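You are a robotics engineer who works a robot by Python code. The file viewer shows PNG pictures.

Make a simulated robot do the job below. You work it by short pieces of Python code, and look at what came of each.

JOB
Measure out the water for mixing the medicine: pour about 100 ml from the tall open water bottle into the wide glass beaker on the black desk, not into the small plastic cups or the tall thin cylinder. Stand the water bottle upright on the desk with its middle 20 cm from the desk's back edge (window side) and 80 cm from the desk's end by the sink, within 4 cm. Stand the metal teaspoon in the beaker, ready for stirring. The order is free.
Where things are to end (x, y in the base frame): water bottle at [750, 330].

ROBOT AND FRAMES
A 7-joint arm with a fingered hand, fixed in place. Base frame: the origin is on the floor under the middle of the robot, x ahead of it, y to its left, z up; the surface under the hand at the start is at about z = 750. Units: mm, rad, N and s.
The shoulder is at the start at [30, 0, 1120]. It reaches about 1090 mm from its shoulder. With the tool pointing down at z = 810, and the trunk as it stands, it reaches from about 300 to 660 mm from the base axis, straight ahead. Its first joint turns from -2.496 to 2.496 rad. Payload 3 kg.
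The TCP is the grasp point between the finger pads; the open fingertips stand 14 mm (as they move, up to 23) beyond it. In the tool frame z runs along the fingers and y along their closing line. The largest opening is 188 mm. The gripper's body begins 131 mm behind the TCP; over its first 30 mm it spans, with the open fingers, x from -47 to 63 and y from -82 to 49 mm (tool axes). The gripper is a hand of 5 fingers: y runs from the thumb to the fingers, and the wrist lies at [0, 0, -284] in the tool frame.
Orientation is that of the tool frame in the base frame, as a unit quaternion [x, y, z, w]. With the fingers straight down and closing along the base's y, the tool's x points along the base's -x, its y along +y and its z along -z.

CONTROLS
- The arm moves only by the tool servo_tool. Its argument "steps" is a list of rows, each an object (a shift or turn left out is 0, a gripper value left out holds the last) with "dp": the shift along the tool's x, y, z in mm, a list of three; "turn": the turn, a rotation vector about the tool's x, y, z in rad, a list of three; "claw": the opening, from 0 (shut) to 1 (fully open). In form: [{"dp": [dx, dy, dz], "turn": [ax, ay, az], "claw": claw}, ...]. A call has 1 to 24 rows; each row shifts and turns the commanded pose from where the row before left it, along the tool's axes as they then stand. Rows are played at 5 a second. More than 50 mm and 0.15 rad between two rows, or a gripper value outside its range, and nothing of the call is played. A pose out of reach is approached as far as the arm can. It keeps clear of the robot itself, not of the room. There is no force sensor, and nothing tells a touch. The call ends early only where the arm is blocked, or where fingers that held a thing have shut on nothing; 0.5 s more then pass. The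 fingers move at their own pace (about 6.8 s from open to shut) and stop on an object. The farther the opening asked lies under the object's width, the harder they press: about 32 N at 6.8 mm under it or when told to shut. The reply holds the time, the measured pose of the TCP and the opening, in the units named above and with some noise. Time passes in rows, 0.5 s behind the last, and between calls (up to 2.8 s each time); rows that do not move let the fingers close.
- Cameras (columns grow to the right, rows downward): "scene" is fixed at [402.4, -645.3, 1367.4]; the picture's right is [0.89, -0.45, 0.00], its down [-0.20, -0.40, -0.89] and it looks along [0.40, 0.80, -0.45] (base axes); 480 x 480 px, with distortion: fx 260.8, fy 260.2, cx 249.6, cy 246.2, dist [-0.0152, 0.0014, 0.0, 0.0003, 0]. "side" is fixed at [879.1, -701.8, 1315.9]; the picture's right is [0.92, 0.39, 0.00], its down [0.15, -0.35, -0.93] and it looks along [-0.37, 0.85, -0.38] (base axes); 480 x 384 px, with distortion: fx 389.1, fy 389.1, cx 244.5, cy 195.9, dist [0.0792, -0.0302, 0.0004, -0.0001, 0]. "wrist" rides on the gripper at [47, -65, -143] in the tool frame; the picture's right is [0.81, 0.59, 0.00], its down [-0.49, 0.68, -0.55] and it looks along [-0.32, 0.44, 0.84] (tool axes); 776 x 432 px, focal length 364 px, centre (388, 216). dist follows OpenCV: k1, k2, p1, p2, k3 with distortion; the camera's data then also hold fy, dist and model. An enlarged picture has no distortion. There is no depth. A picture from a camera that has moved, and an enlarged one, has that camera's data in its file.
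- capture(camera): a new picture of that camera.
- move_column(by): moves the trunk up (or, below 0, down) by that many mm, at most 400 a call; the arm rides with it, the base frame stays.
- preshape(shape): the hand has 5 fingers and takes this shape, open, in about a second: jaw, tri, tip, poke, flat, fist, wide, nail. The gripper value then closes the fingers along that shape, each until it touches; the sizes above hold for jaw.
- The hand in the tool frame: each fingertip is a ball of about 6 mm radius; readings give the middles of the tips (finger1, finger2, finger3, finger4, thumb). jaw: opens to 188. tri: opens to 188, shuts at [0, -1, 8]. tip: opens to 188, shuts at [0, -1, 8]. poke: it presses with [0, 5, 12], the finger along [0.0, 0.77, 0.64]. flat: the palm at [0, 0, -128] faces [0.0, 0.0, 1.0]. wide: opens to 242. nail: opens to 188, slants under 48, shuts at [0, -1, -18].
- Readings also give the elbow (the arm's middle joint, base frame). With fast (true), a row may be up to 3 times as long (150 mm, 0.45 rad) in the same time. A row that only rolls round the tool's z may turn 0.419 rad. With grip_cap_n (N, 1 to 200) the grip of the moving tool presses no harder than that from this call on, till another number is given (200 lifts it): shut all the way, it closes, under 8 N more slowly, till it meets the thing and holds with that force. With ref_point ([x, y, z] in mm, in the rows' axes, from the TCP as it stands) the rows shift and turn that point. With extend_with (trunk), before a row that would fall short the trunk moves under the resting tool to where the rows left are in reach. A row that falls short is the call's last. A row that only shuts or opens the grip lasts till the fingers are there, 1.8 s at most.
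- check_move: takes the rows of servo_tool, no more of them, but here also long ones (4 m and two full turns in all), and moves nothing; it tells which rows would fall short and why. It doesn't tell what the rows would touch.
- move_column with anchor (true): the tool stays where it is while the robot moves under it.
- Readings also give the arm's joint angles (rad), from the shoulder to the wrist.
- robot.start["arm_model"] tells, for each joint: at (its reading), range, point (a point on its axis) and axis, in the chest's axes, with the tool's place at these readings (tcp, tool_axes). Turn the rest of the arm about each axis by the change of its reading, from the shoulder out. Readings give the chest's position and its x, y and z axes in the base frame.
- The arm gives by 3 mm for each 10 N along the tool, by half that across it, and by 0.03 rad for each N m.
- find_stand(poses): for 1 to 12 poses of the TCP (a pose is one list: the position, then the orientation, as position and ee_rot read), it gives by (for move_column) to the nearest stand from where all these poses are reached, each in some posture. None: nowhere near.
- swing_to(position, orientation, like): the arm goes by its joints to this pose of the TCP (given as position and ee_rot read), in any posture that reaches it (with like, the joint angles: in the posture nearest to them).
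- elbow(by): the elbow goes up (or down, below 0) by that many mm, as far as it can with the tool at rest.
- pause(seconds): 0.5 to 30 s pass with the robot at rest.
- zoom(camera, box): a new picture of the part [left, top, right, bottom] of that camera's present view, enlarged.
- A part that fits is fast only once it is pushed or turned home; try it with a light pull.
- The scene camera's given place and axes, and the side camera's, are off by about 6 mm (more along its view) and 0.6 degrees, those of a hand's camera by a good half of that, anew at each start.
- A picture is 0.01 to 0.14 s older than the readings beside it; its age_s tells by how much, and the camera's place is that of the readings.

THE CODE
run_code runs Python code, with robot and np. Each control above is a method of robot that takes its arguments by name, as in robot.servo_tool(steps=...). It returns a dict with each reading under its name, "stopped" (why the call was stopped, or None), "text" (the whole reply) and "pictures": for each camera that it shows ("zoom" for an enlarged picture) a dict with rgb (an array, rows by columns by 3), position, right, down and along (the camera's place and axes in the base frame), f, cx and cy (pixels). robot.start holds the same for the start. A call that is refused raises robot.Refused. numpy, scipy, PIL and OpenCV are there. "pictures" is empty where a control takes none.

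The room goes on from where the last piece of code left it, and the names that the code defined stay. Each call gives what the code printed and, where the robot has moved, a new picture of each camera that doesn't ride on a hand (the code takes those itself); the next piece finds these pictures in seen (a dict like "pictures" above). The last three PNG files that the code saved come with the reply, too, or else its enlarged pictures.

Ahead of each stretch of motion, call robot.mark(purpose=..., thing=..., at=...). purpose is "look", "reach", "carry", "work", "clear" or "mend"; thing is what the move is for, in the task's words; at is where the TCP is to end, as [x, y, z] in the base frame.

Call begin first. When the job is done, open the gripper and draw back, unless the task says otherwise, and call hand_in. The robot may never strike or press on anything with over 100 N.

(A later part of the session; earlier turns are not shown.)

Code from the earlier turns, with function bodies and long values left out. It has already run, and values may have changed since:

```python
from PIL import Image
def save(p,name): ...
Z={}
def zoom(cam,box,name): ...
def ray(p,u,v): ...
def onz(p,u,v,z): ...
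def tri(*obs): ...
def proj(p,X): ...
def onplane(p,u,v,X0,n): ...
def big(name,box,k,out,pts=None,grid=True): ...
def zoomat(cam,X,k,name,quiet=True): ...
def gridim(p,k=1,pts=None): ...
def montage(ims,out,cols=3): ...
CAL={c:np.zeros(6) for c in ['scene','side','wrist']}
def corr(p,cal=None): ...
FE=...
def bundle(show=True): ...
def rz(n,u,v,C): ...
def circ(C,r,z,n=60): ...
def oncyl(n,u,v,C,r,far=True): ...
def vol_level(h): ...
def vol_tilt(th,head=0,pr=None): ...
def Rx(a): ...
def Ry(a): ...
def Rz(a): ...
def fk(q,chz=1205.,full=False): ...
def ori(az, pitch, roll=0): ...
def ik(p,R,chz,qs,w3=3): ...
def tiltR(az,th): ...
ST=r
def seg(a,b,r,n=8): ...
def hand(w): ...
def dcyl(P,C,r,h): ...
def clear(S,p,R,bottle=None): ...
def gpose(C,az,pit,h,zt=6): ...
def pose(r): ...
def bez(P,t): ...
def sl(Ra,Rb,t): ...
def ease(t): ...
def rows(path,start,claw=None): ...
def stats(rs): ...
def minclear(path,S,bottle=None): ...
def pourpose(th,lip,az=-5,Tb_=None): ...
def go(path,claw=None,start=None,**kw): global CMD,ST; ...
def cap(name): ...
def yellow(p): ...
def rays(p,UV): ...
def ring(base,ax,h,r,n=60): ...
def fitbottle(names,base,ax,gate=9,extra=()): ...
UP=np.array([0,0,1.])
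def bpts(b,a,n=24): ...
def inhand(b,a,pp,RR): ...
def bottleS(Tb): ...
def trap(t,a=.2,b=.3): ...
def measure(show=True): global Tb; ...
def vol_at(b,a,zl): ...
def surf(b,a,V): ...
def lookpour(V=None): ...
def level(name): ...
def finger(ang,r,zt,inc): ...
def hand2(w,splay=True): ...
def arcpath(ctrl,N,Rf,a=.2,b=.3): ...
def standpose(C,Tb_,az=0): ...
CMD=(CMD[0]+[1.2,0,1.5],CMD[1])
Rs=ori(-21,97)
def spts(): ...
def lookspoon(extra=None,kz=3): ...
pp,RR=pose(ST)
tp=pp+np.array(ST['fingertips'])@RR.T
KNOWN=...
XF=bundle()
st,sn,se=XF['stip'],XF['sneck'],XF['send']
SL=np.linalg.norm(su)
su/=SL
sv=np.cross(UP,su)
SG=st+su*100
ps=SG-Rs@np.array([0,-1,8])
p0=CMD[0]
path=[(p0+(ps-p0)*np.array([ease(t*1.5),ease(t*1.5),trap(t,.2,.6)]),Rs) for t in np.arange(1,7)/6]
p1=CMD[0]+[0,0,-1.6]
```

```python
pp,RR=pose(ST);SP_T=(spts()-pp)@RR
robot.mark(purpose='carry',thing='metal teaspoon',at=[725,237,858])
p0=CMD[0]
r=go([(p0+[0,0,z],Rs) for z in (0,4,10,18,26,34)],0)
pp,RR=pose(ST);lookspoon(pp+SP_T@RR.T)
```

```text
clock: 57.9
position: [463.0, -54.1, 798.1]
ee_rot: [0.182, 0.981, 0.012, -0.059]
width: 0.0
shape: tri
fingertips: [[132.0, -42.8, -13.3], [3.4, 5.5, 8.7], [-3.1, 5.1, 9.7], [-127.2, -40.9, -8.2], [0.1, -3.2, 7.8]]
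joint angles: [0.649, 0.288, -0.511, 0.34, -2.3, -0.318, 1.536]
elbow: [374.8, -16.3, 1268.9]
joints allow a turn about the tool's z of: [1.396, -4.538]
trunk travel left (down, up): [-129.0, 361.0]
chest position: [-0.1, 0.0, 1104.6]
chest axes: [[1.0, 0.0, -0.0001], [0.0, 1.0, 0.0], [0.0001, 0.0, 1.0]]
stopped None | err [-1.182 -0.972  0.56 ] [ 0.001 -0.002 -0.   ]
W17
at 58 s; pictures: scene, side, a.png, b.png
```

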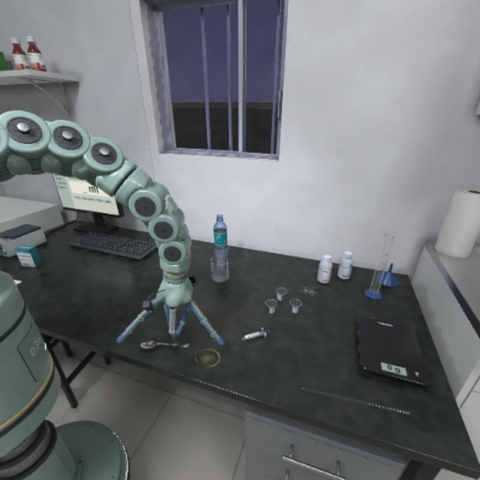

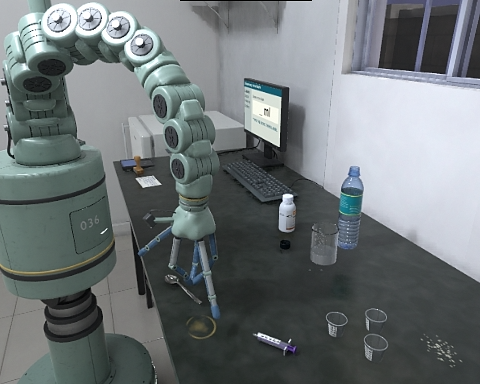

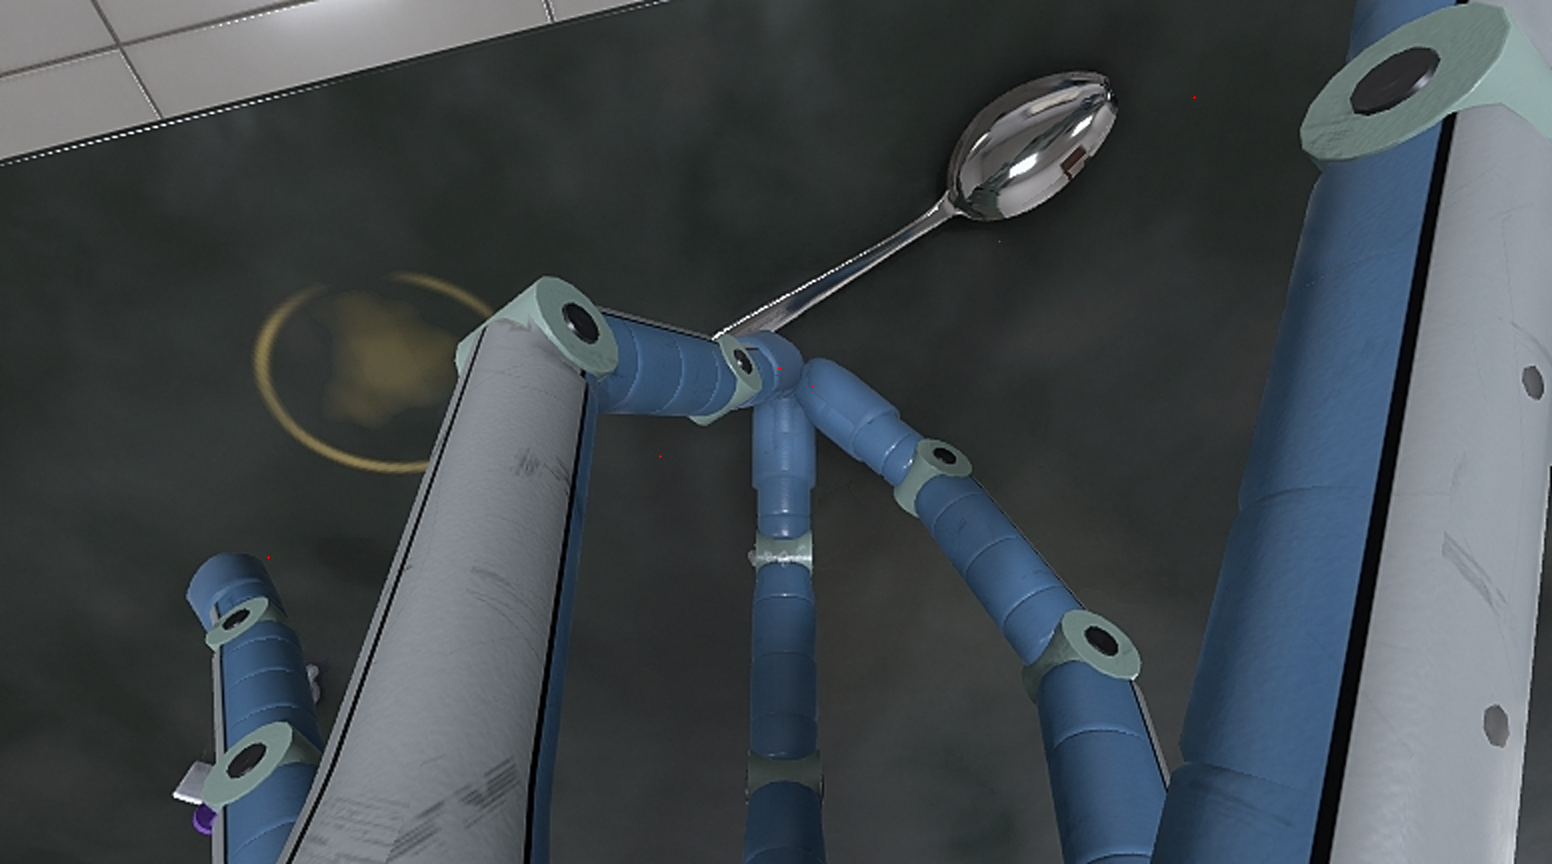

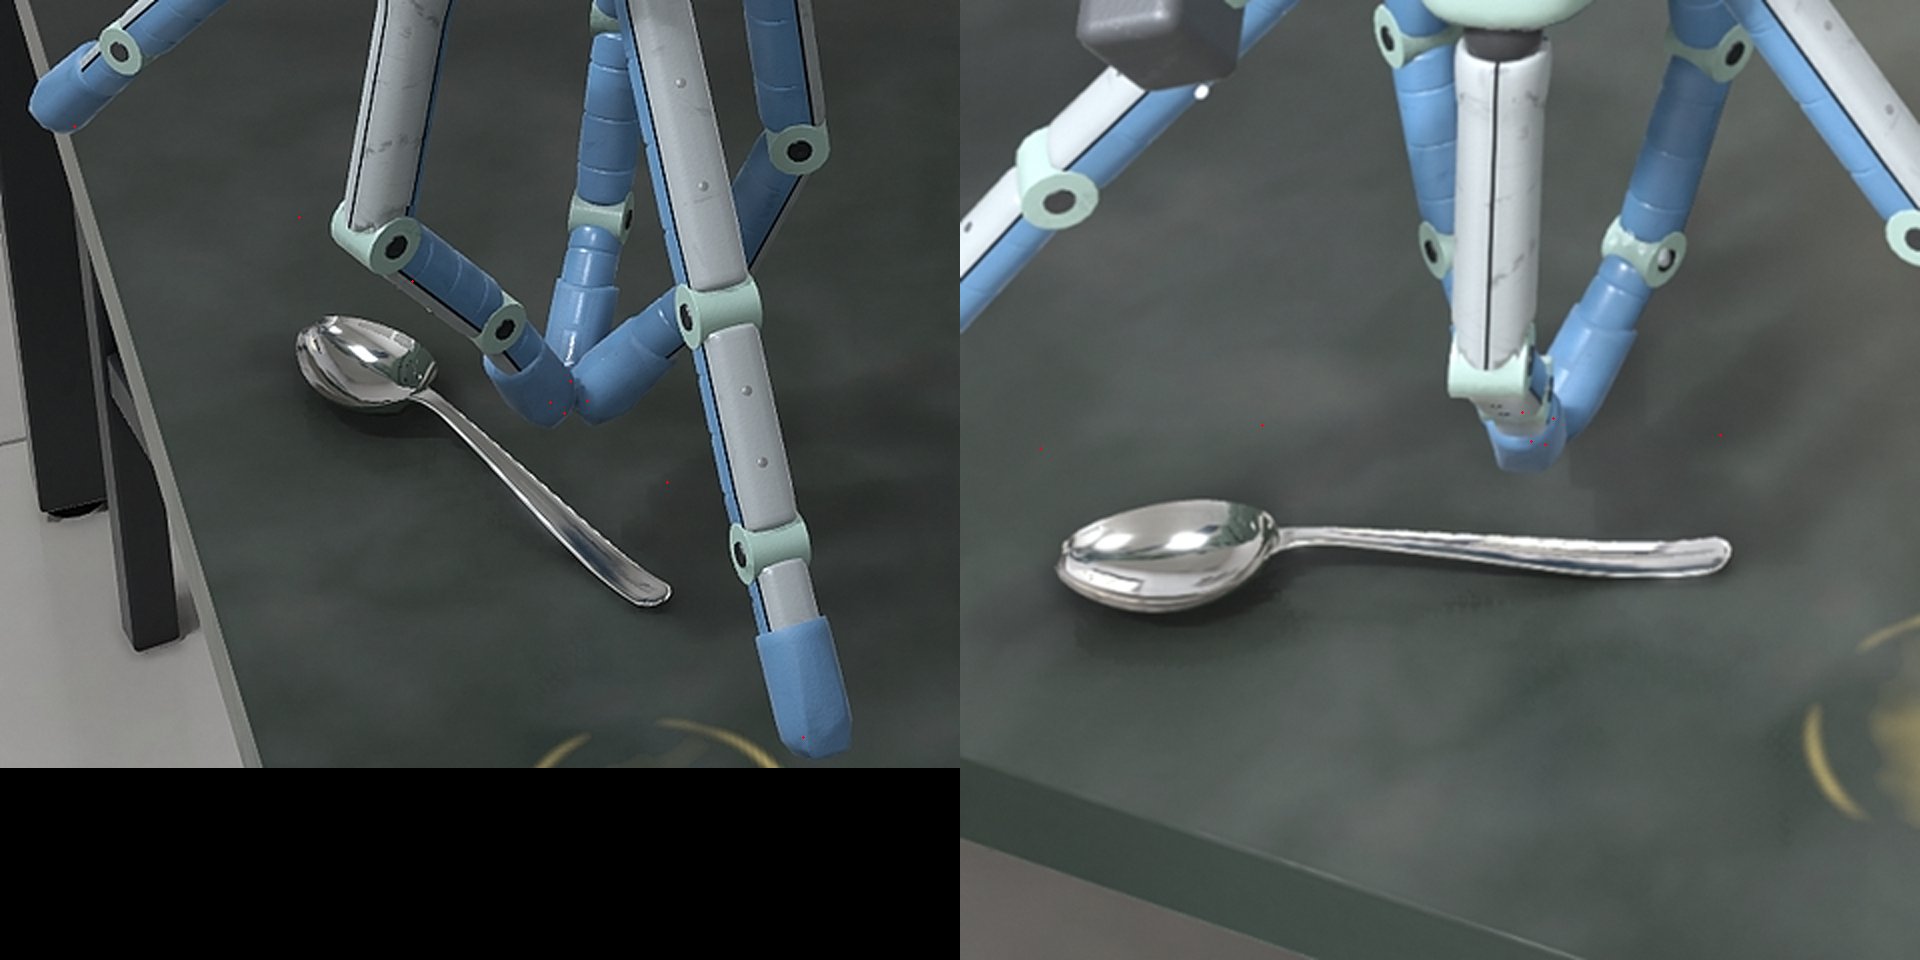

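```python
SG=st+su*108;Rs=ori(-21,90)
robot.mark(purpose='mend',thing='metal teaspoon',at=[float(SG[0]),float(SG[1]),740])
r=robot.preshape(shape='nail');print(r['text']);ST=r
p0,Ra=CMD;p1=np.array([SG[0],SG[1],785])+sv*1.0
path=[(p0+(p1-p0)*ease(t),sl(Ra,Rs,ease(t))) for t in np.arange(1,15)/14]
r=go(path+[path[-1]]*2,21/188,grip_cap_n=200)
lookspoon()
```

```text
clock: 58.8
position: [463.1, -54.5, 798.1]
ee_rot: [0.182, 0.982, 0.011, -0.059]
width: 175.6
shape: nail
fingertips: [[138.2, -45.0, -17.8], [58.8, 79.7, 9.2], [-57.8, 78.9, 9.2], [-134.4, -44.7, -13.9], [0.5, -99.3, 9.5]]
joint angles: [0.651, 0.288, -0.511, 0.339, -2.302, -0.318, 1.538]
elbow: [374.8, -16.3, 1268.9]
trunk travel left (down, up): [-129.0, 361.0]
chest position: [-0.2, 0.0, 1104.6]
chest axes: [[1.0, 0.0, 0.0], [0.0, 1.0, 0.0], [0.0, 0.0, 1.0]]
clock: 62.7
position: [467.9, -55.6, 786.1]
ee_rot: [0.182, 0.983, -0.002, -0.002]
width: 18.5
shape: nail
fingertips: [[138.2, -45.5, -19.5], [8.7, 13.2, -17.5], [-10.1, 12.5, -18.4], [-136.3, -44.4, -15.7], [0.6, -17.4, -17.9]]
joint angles: [0.517, 0.274, -0.487, 0.405, -2.129, -0.241, 1.367]
elbow: [370.0, 12.5, 1271.6]
joints allow a turn about the tool's z of: [1.571, -4.538]
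trunk travel left (down, up): [-129.0, 361.0]
chest position: [-0.2, 0.0, 1104.6]
chest axes: [[1.0, 0.0, 0.0], [0.0, 1.0, 0.0], [0.0, 0.0, 1.0]]
stopped None | err [-2.86  -0.034  1.1  ] [-0.003  0.005  0.   ]
W18
at 63 s; pictures: scene, side, a.png, b.png
```

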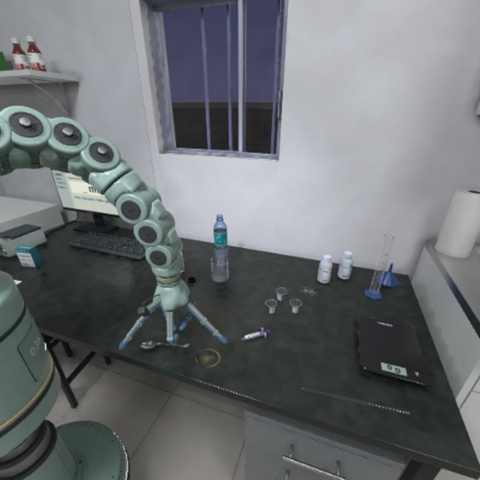

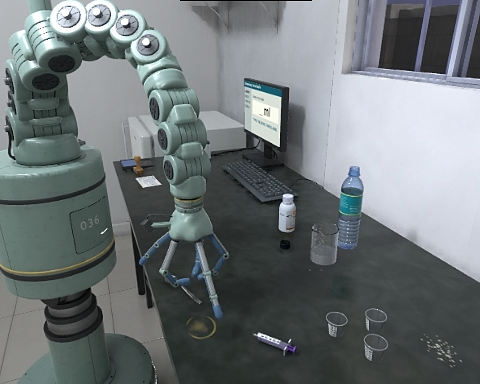

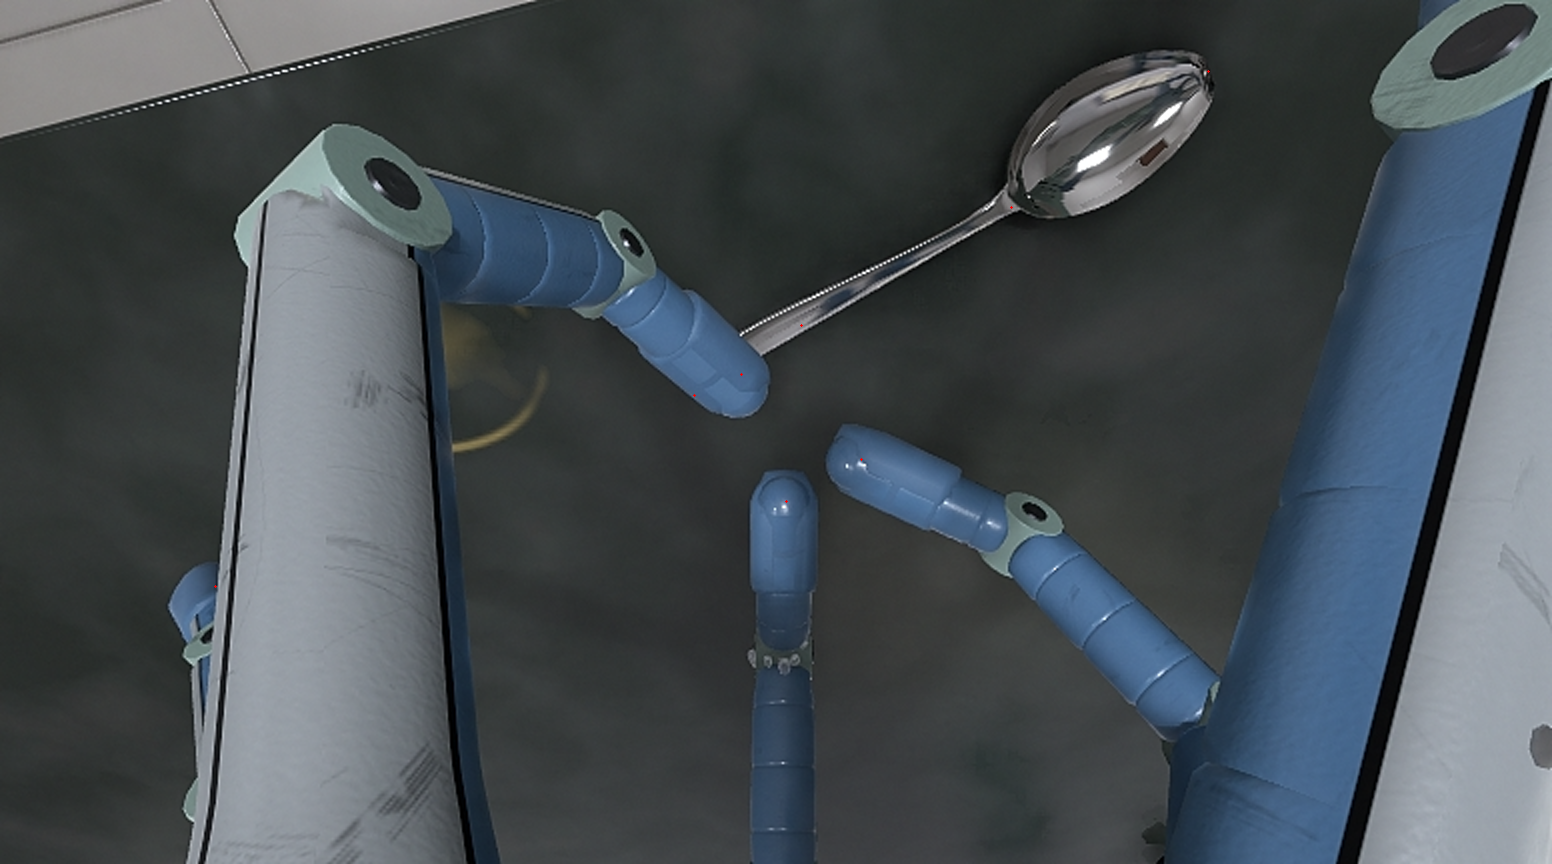

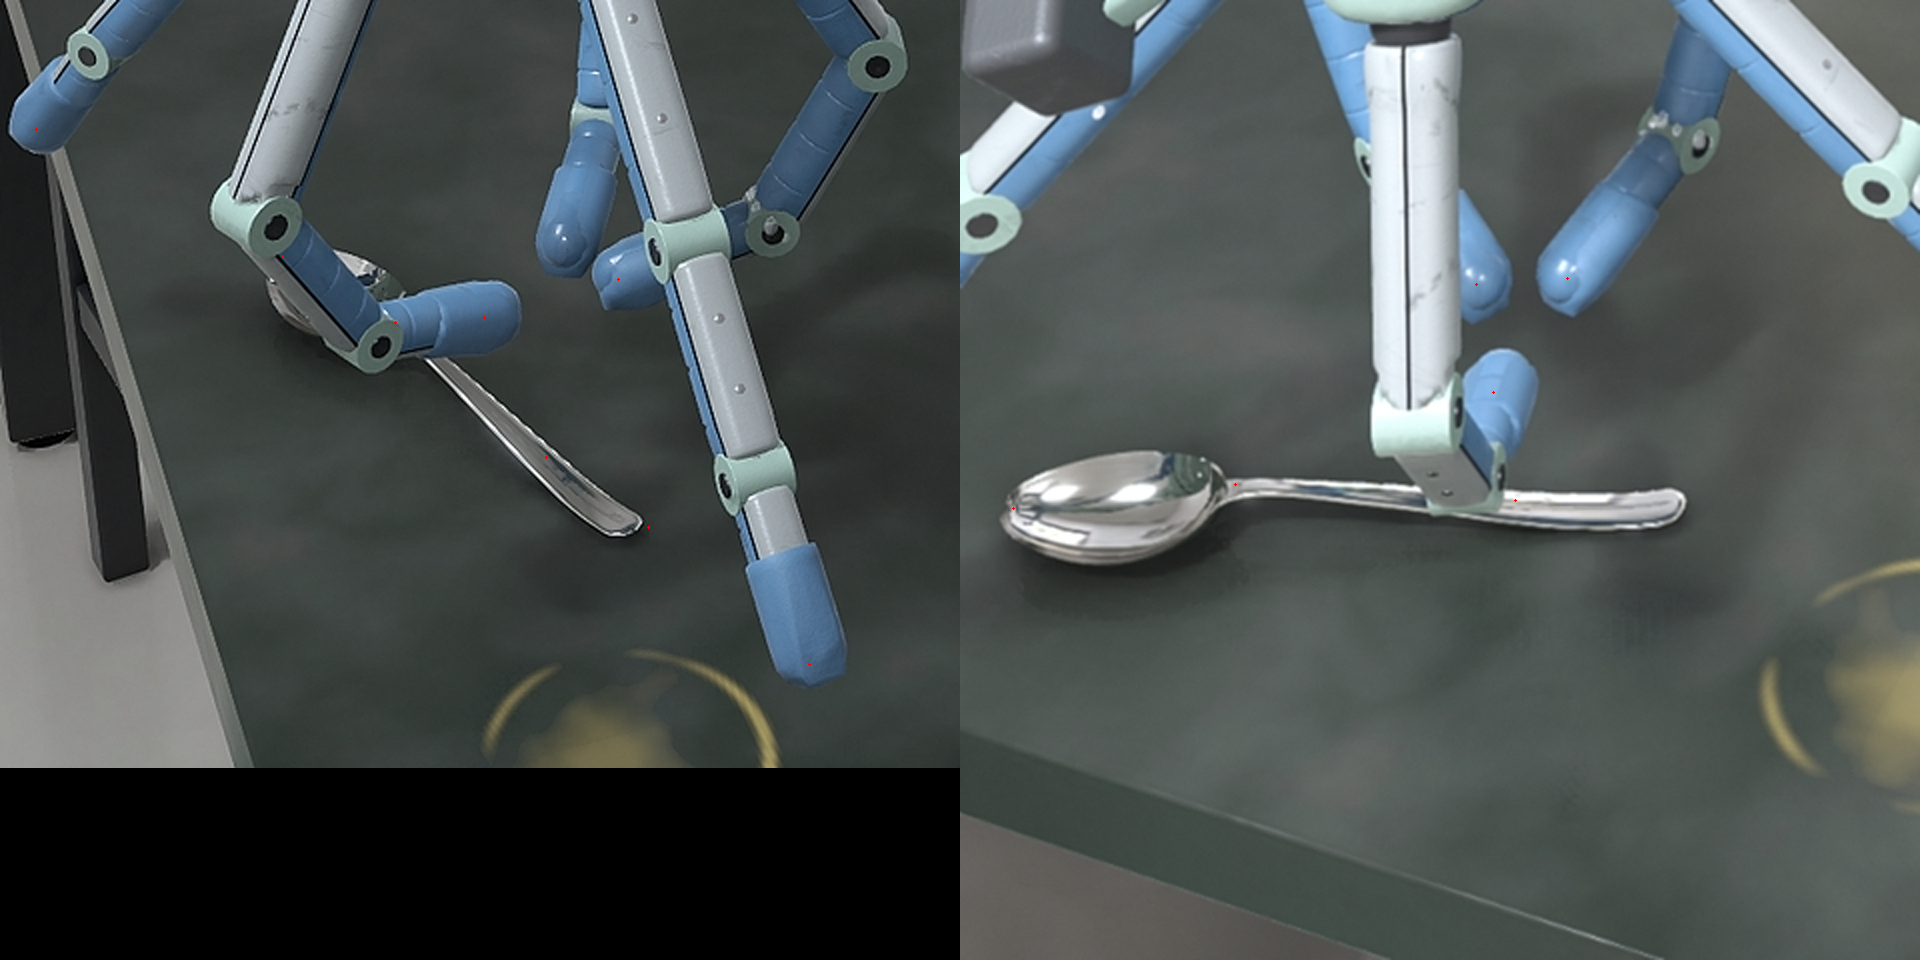

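```python
pp,RR=pose(ST);tp=pp+np.array(ST['fingertips'])@RR.T;X=pp+RR[:,2]*-15
zoomat('side',X,10,'n1');zoomat('scene',X,14,'n2');cap('W19')
montage([gridim(Z[k],2,proj(corr(k),tp)) for k in ('n1','n2')],'b.png')
Image.fromarray(gridim(Z['W19'],2,proj(corr('W19'),np.vstack([tp,spts()])))).save('a.png')
print(tri((corr('S18'),638/2,530/2),(corr('C18'),(1683-960)/2,507/2)),tri((corr('W18'),1008/2,201/2),(corr('C18'),(1232-960)/2,490/2),(corr('S17'),420/2,393/2)))
```

```text
(array([495.725, -68.428, 752.856]), [0.8, 0.8]) (array([410.757, -35.226, 765.173]), [0.1, 0.2, 0.2])
at 63 s; pictures: b.png, a.png
```

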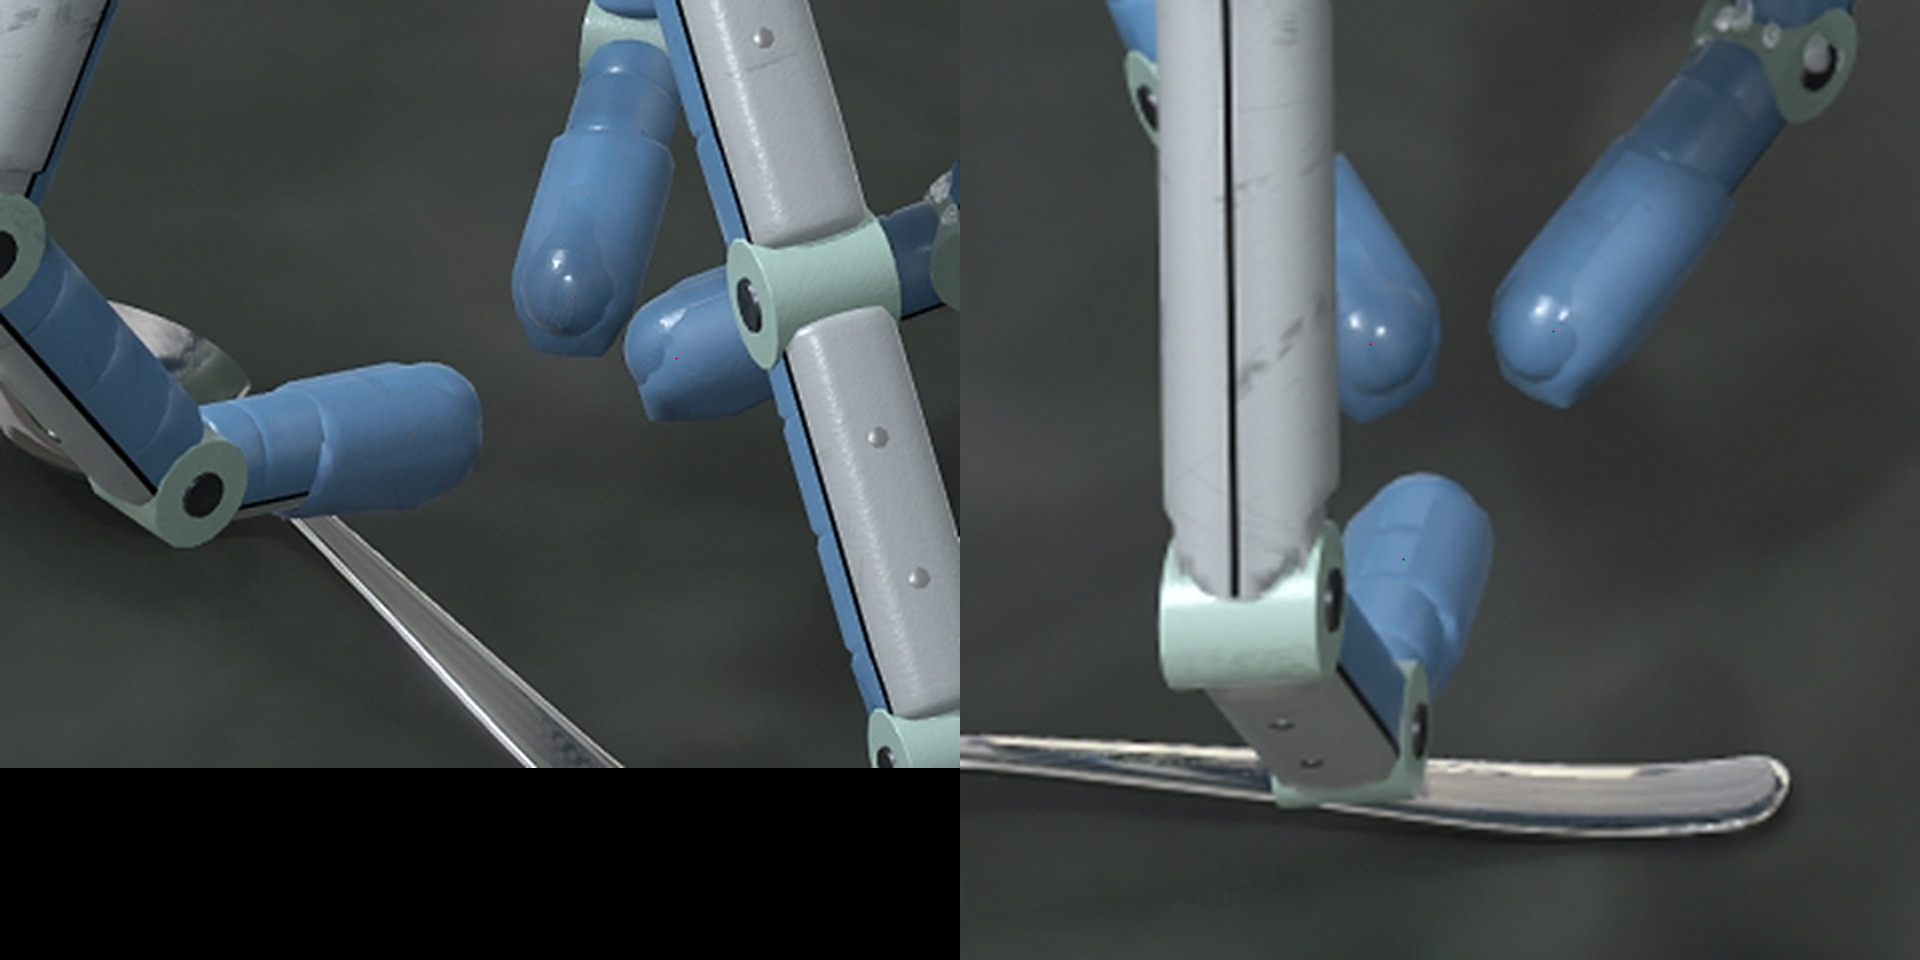

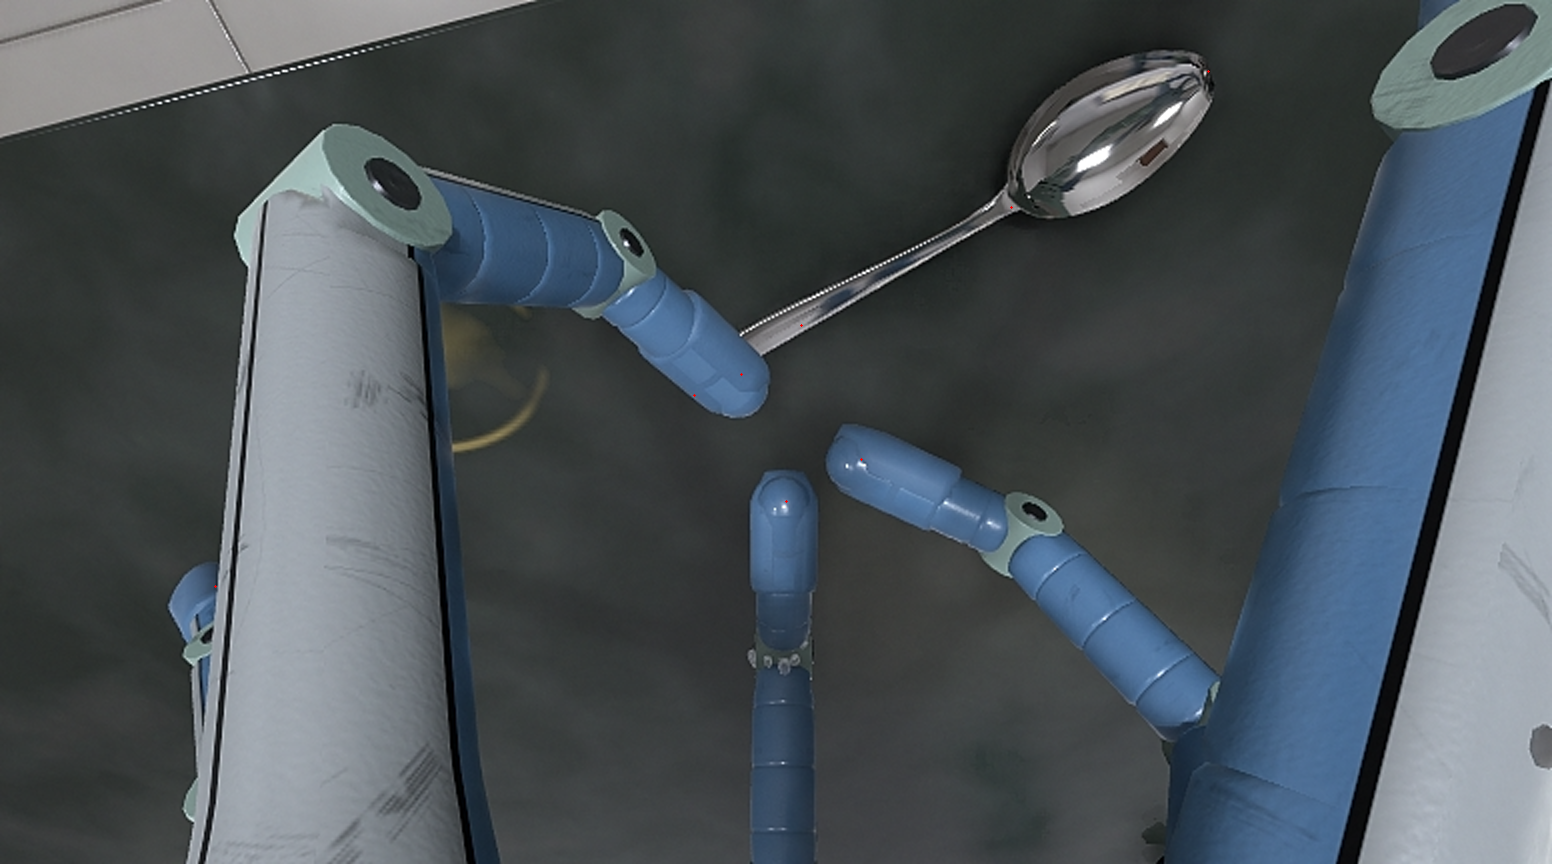

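```python
sn=np.array([410.8,-35.2,764.5]);se=np.array([496.3,-68.6,753]);su=(se-sn)*[1,1,0];su/=np.linalg.norm(su);sv=np.cross(UP,su);st=sn-su*45;st[2]=763
p0=CMD[0]
r=go([(p0+[0,0,-46.5*trap(t,.2,.6)],Rs) for t in np.arange(1,7)/6],21/188)
lookspoon()
```

```text
clock: 64.4
position: [471.4, -54.9, 739.2]
ee_rot: [0.182, 0.983, -0.002, -0.001]
width: 20.4
shape: nail
fingertips: [[138.2, -45.5, -19.5], [9.6, 12.7, -17.8], [-10.1, 12.5, -18.4], [-137.4, -44.9, -17.2], [0.0, -16.9, -18.7]]
joint angles: [0.562, 0.321, -0.508, 0.387, -2.157, -0.208, 1.412]
elbow: [380.3, 0.7, 1234.5]
joints allow a turn about the tool's z of: [1.571, -4.363]
trunk travel left (down, up): [-129.0, 361.0]
chest position: [-0.2, 0.1, 1104.6]
chest axes: [[1.0, 0.0, 0.0], [0.0, 1.0, 0.0], [0.0, 0.0, 1.0]]
stopped None | err [0.64  0.666 0.7  ] [-0.004  0.003  0.   ]
W19
at 64 s; pictures: scene, side, a.png, b.png
```

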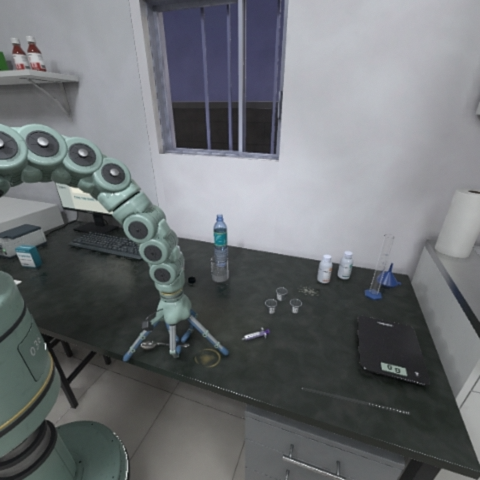

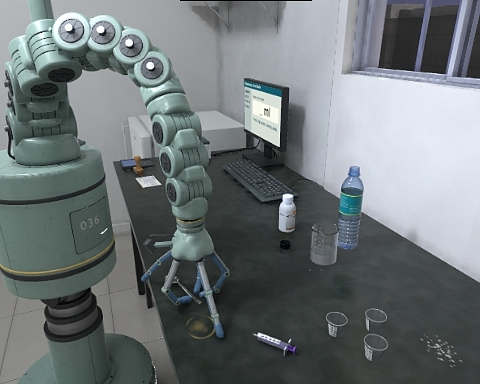

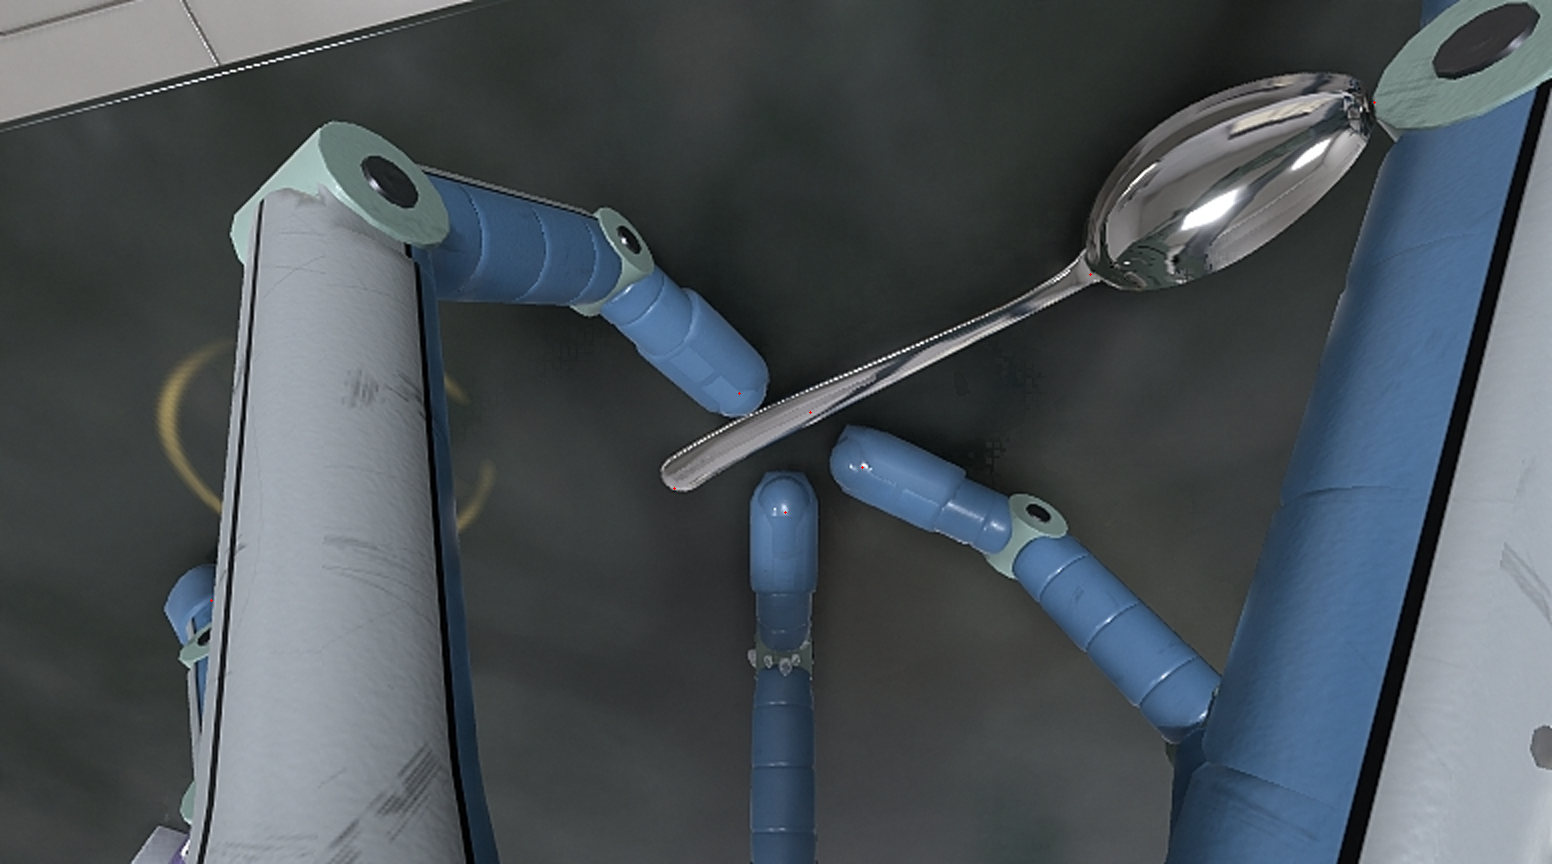

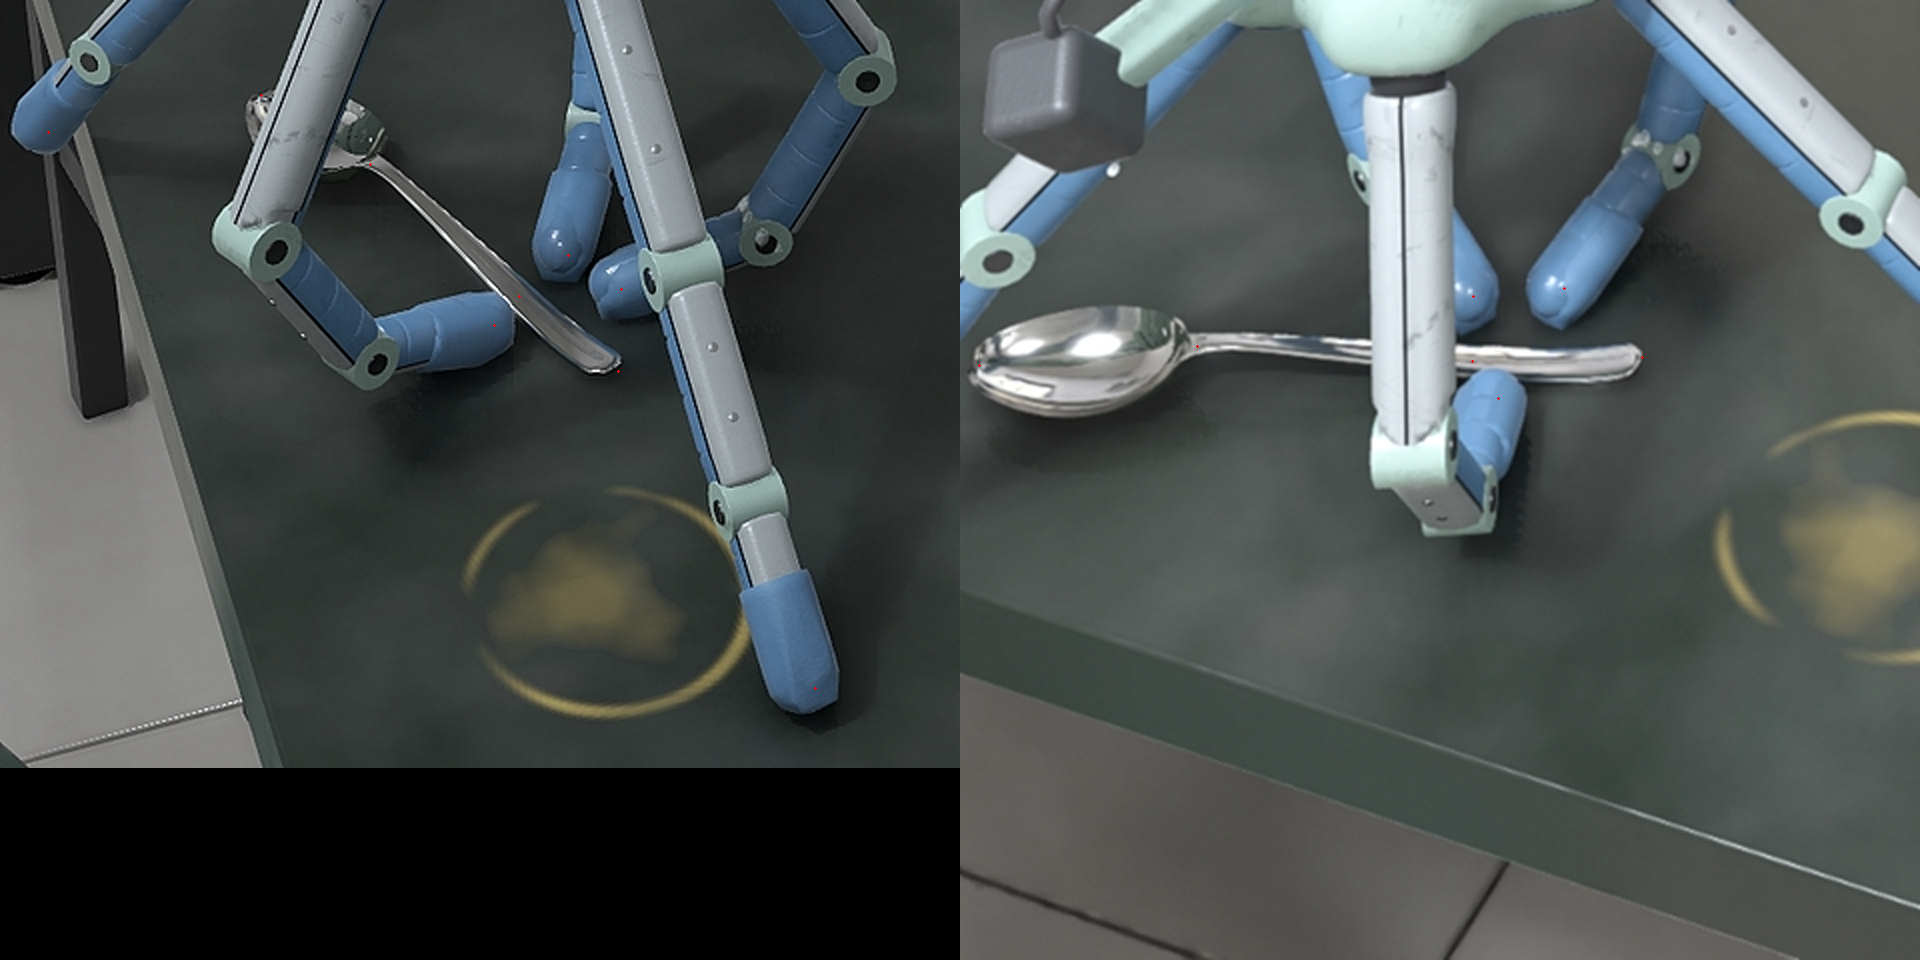

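```python
p0=CMD[0];p1=p0-su*5+[0,0,-1.2]
r=go([(p0-su*4,Rs),(p1,Rs),(p1,Rs),(p1,Rs),(p1,Rs)],[21/188,21/188,0,0,0],grip_cap_n=5)
lookspoon()
```

```text
clock: 66.8
position: [464.3, -54.6, 741.6]
ee_rot: [0.181, 0.983, -0.006, 0.004]
width: 4.2
shape: nail
fingertips: [[126.2, -40.8, -8.9], [3.8, 6.1, -19.1], [-4.1, 6.5, -18.0], [-130.1, -42.1, -11.0], [0.7, -10.0, -17.8]]
joint angles: [0.522, 0.314, -0.501, 0.403, -2.103, -0.199, 1.36]
elbow: [379.5, 6.6, 1235.1]
joints allow a turn about the tool's z of: [1.571, -4.363]
trunk travel left (down, up): [-129.0, 361.0]
chest position: [-0.5, -0.1, 1104.7]
chest axes: [[1.0, 0.0, 0.0003], [0.0, 1.0, 0.0001], [-0.0003, -0.0001, 1.0]]
stopped None | err [-1.803 -0.854  4.3  ] [-0.013 -0.006  0.002]
W20
at 67 s; pictures: scene, side, a.png, b.png
```

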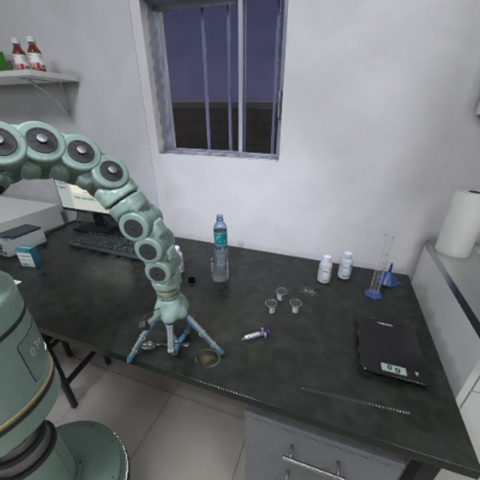

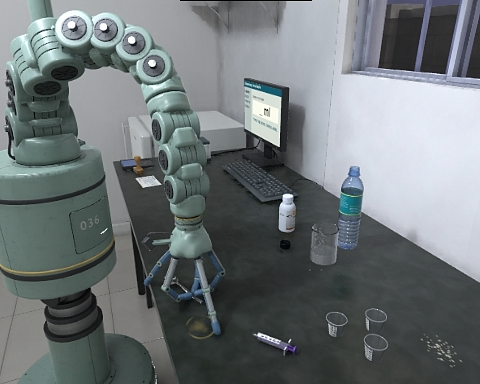

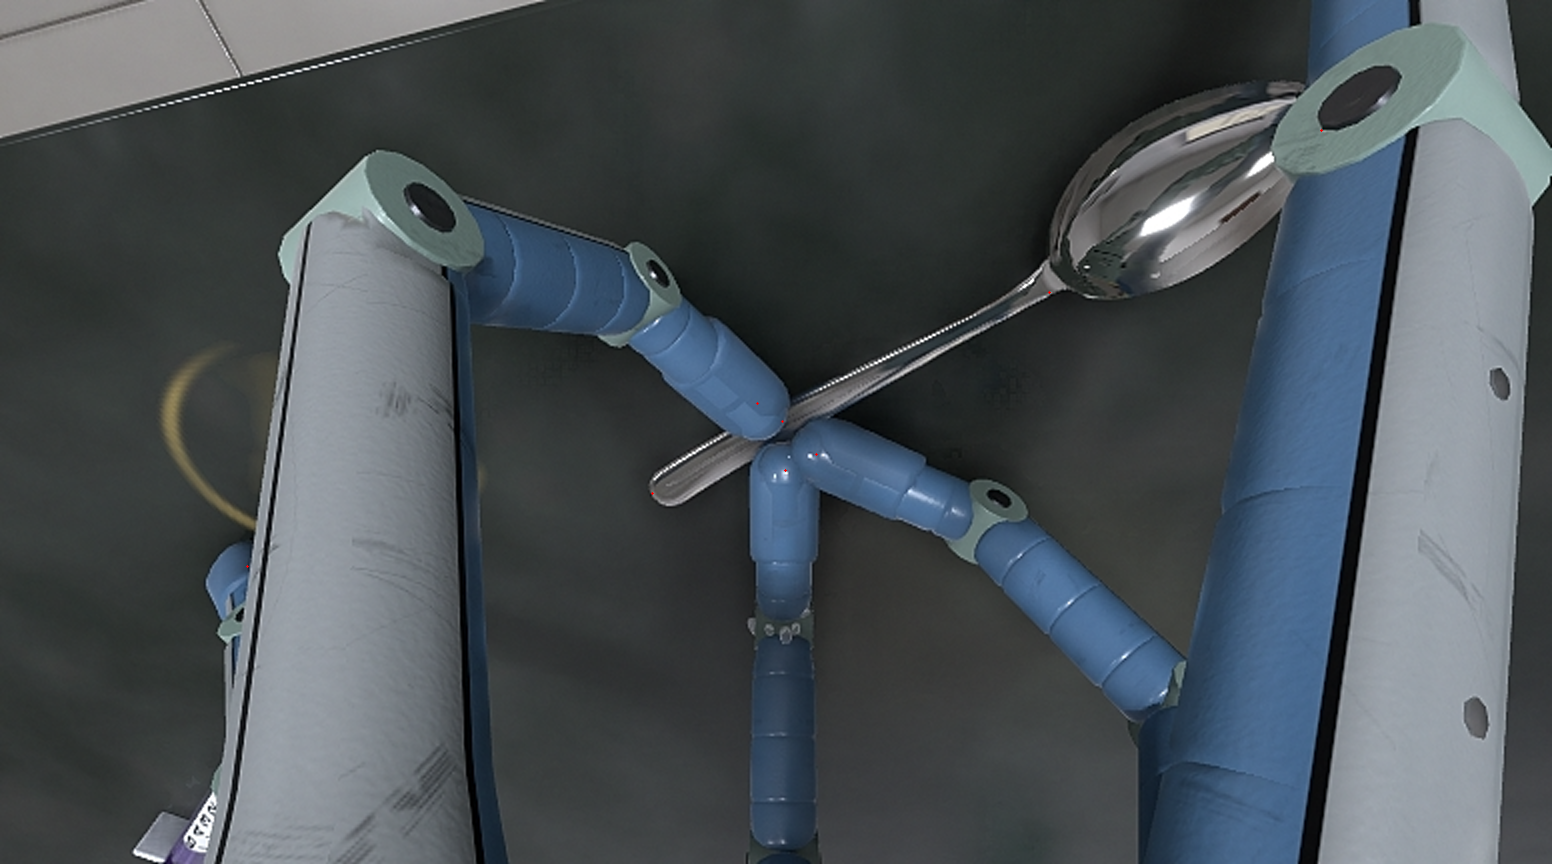

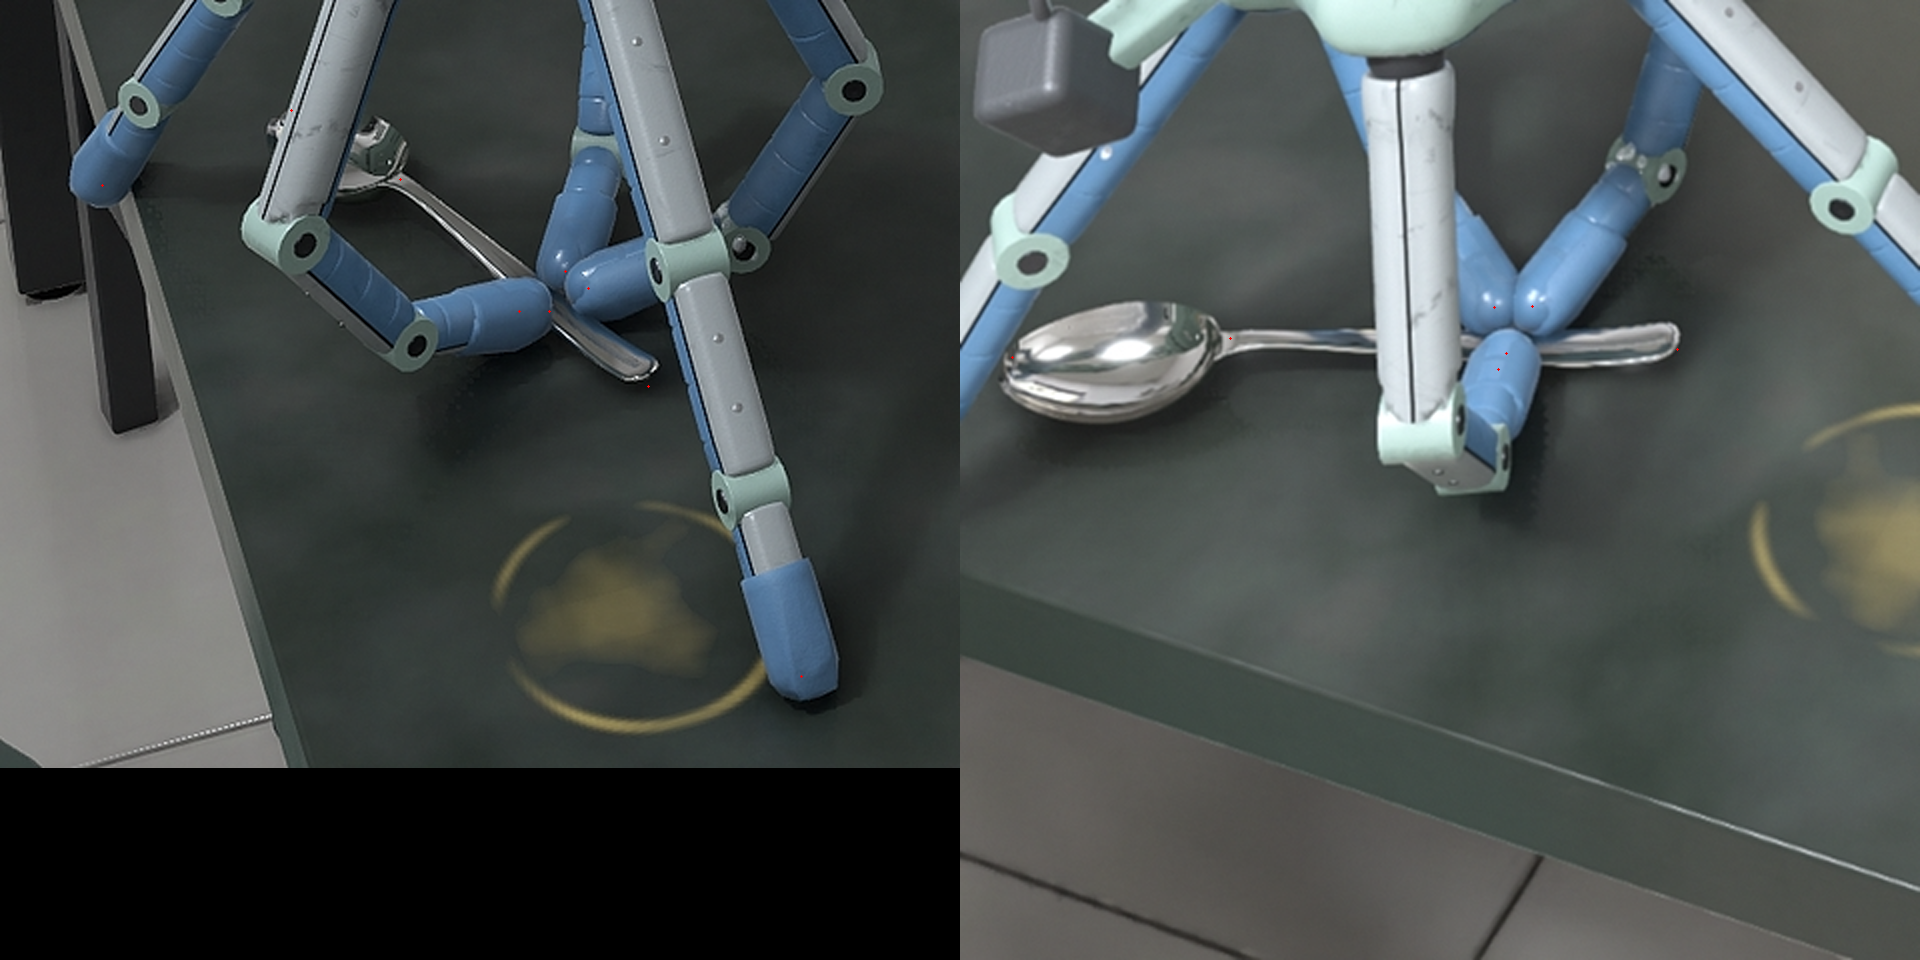

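```python
pp,RR=pose(ST);SP_T=(spts()-pp)@RR
robot.mark(purpose='carry',thing='metal teaspoon',at=[735,237,858])
p0=CMD[0]
r=go([(p0+[0,0,z],Rs) for z in (8,16,24,32,40)],0)
pp,RR=pose(ST);lookspoon(pp+SP_T@RR.T)
```

```text
clock: 68.3
position: [465.2, -53.7, 778.7]
ee_rot: [0.182, 0.983, -0.001, -0.001]
width: 3.8
shape: nail
fingertips: [[119.6, -38.9, -2.9], [3.8, 6.1, -19.1], [-4.2, 6.0, -18.5], [-110.9, -36.5, 1.1], [0.7, -10.0, -17.8]]
joint angles: [0.517, 0.278, -0.497, 0.408, -2.091, -0.236, 1.342]
elbow: [367.9, 12.5, 1264.7]
joints allow a turn about the tool's z of: [1.571, -4.538]
trunk travel left (down, up): [-129.0, 361.0]
chest position: [-0.1, 0.0, 1104.6]
chest axes: [[1.0, 0.0, -0.0001], [0.0, 1.0, 0.0], [0.0001, 0.0, 1.0]]
stopped None | err [-0.903  0.046  1.4  ] [-0.002  0.002  0.   ]
W21
at 68 s; pictures: scene, side, a.png, b.png
```

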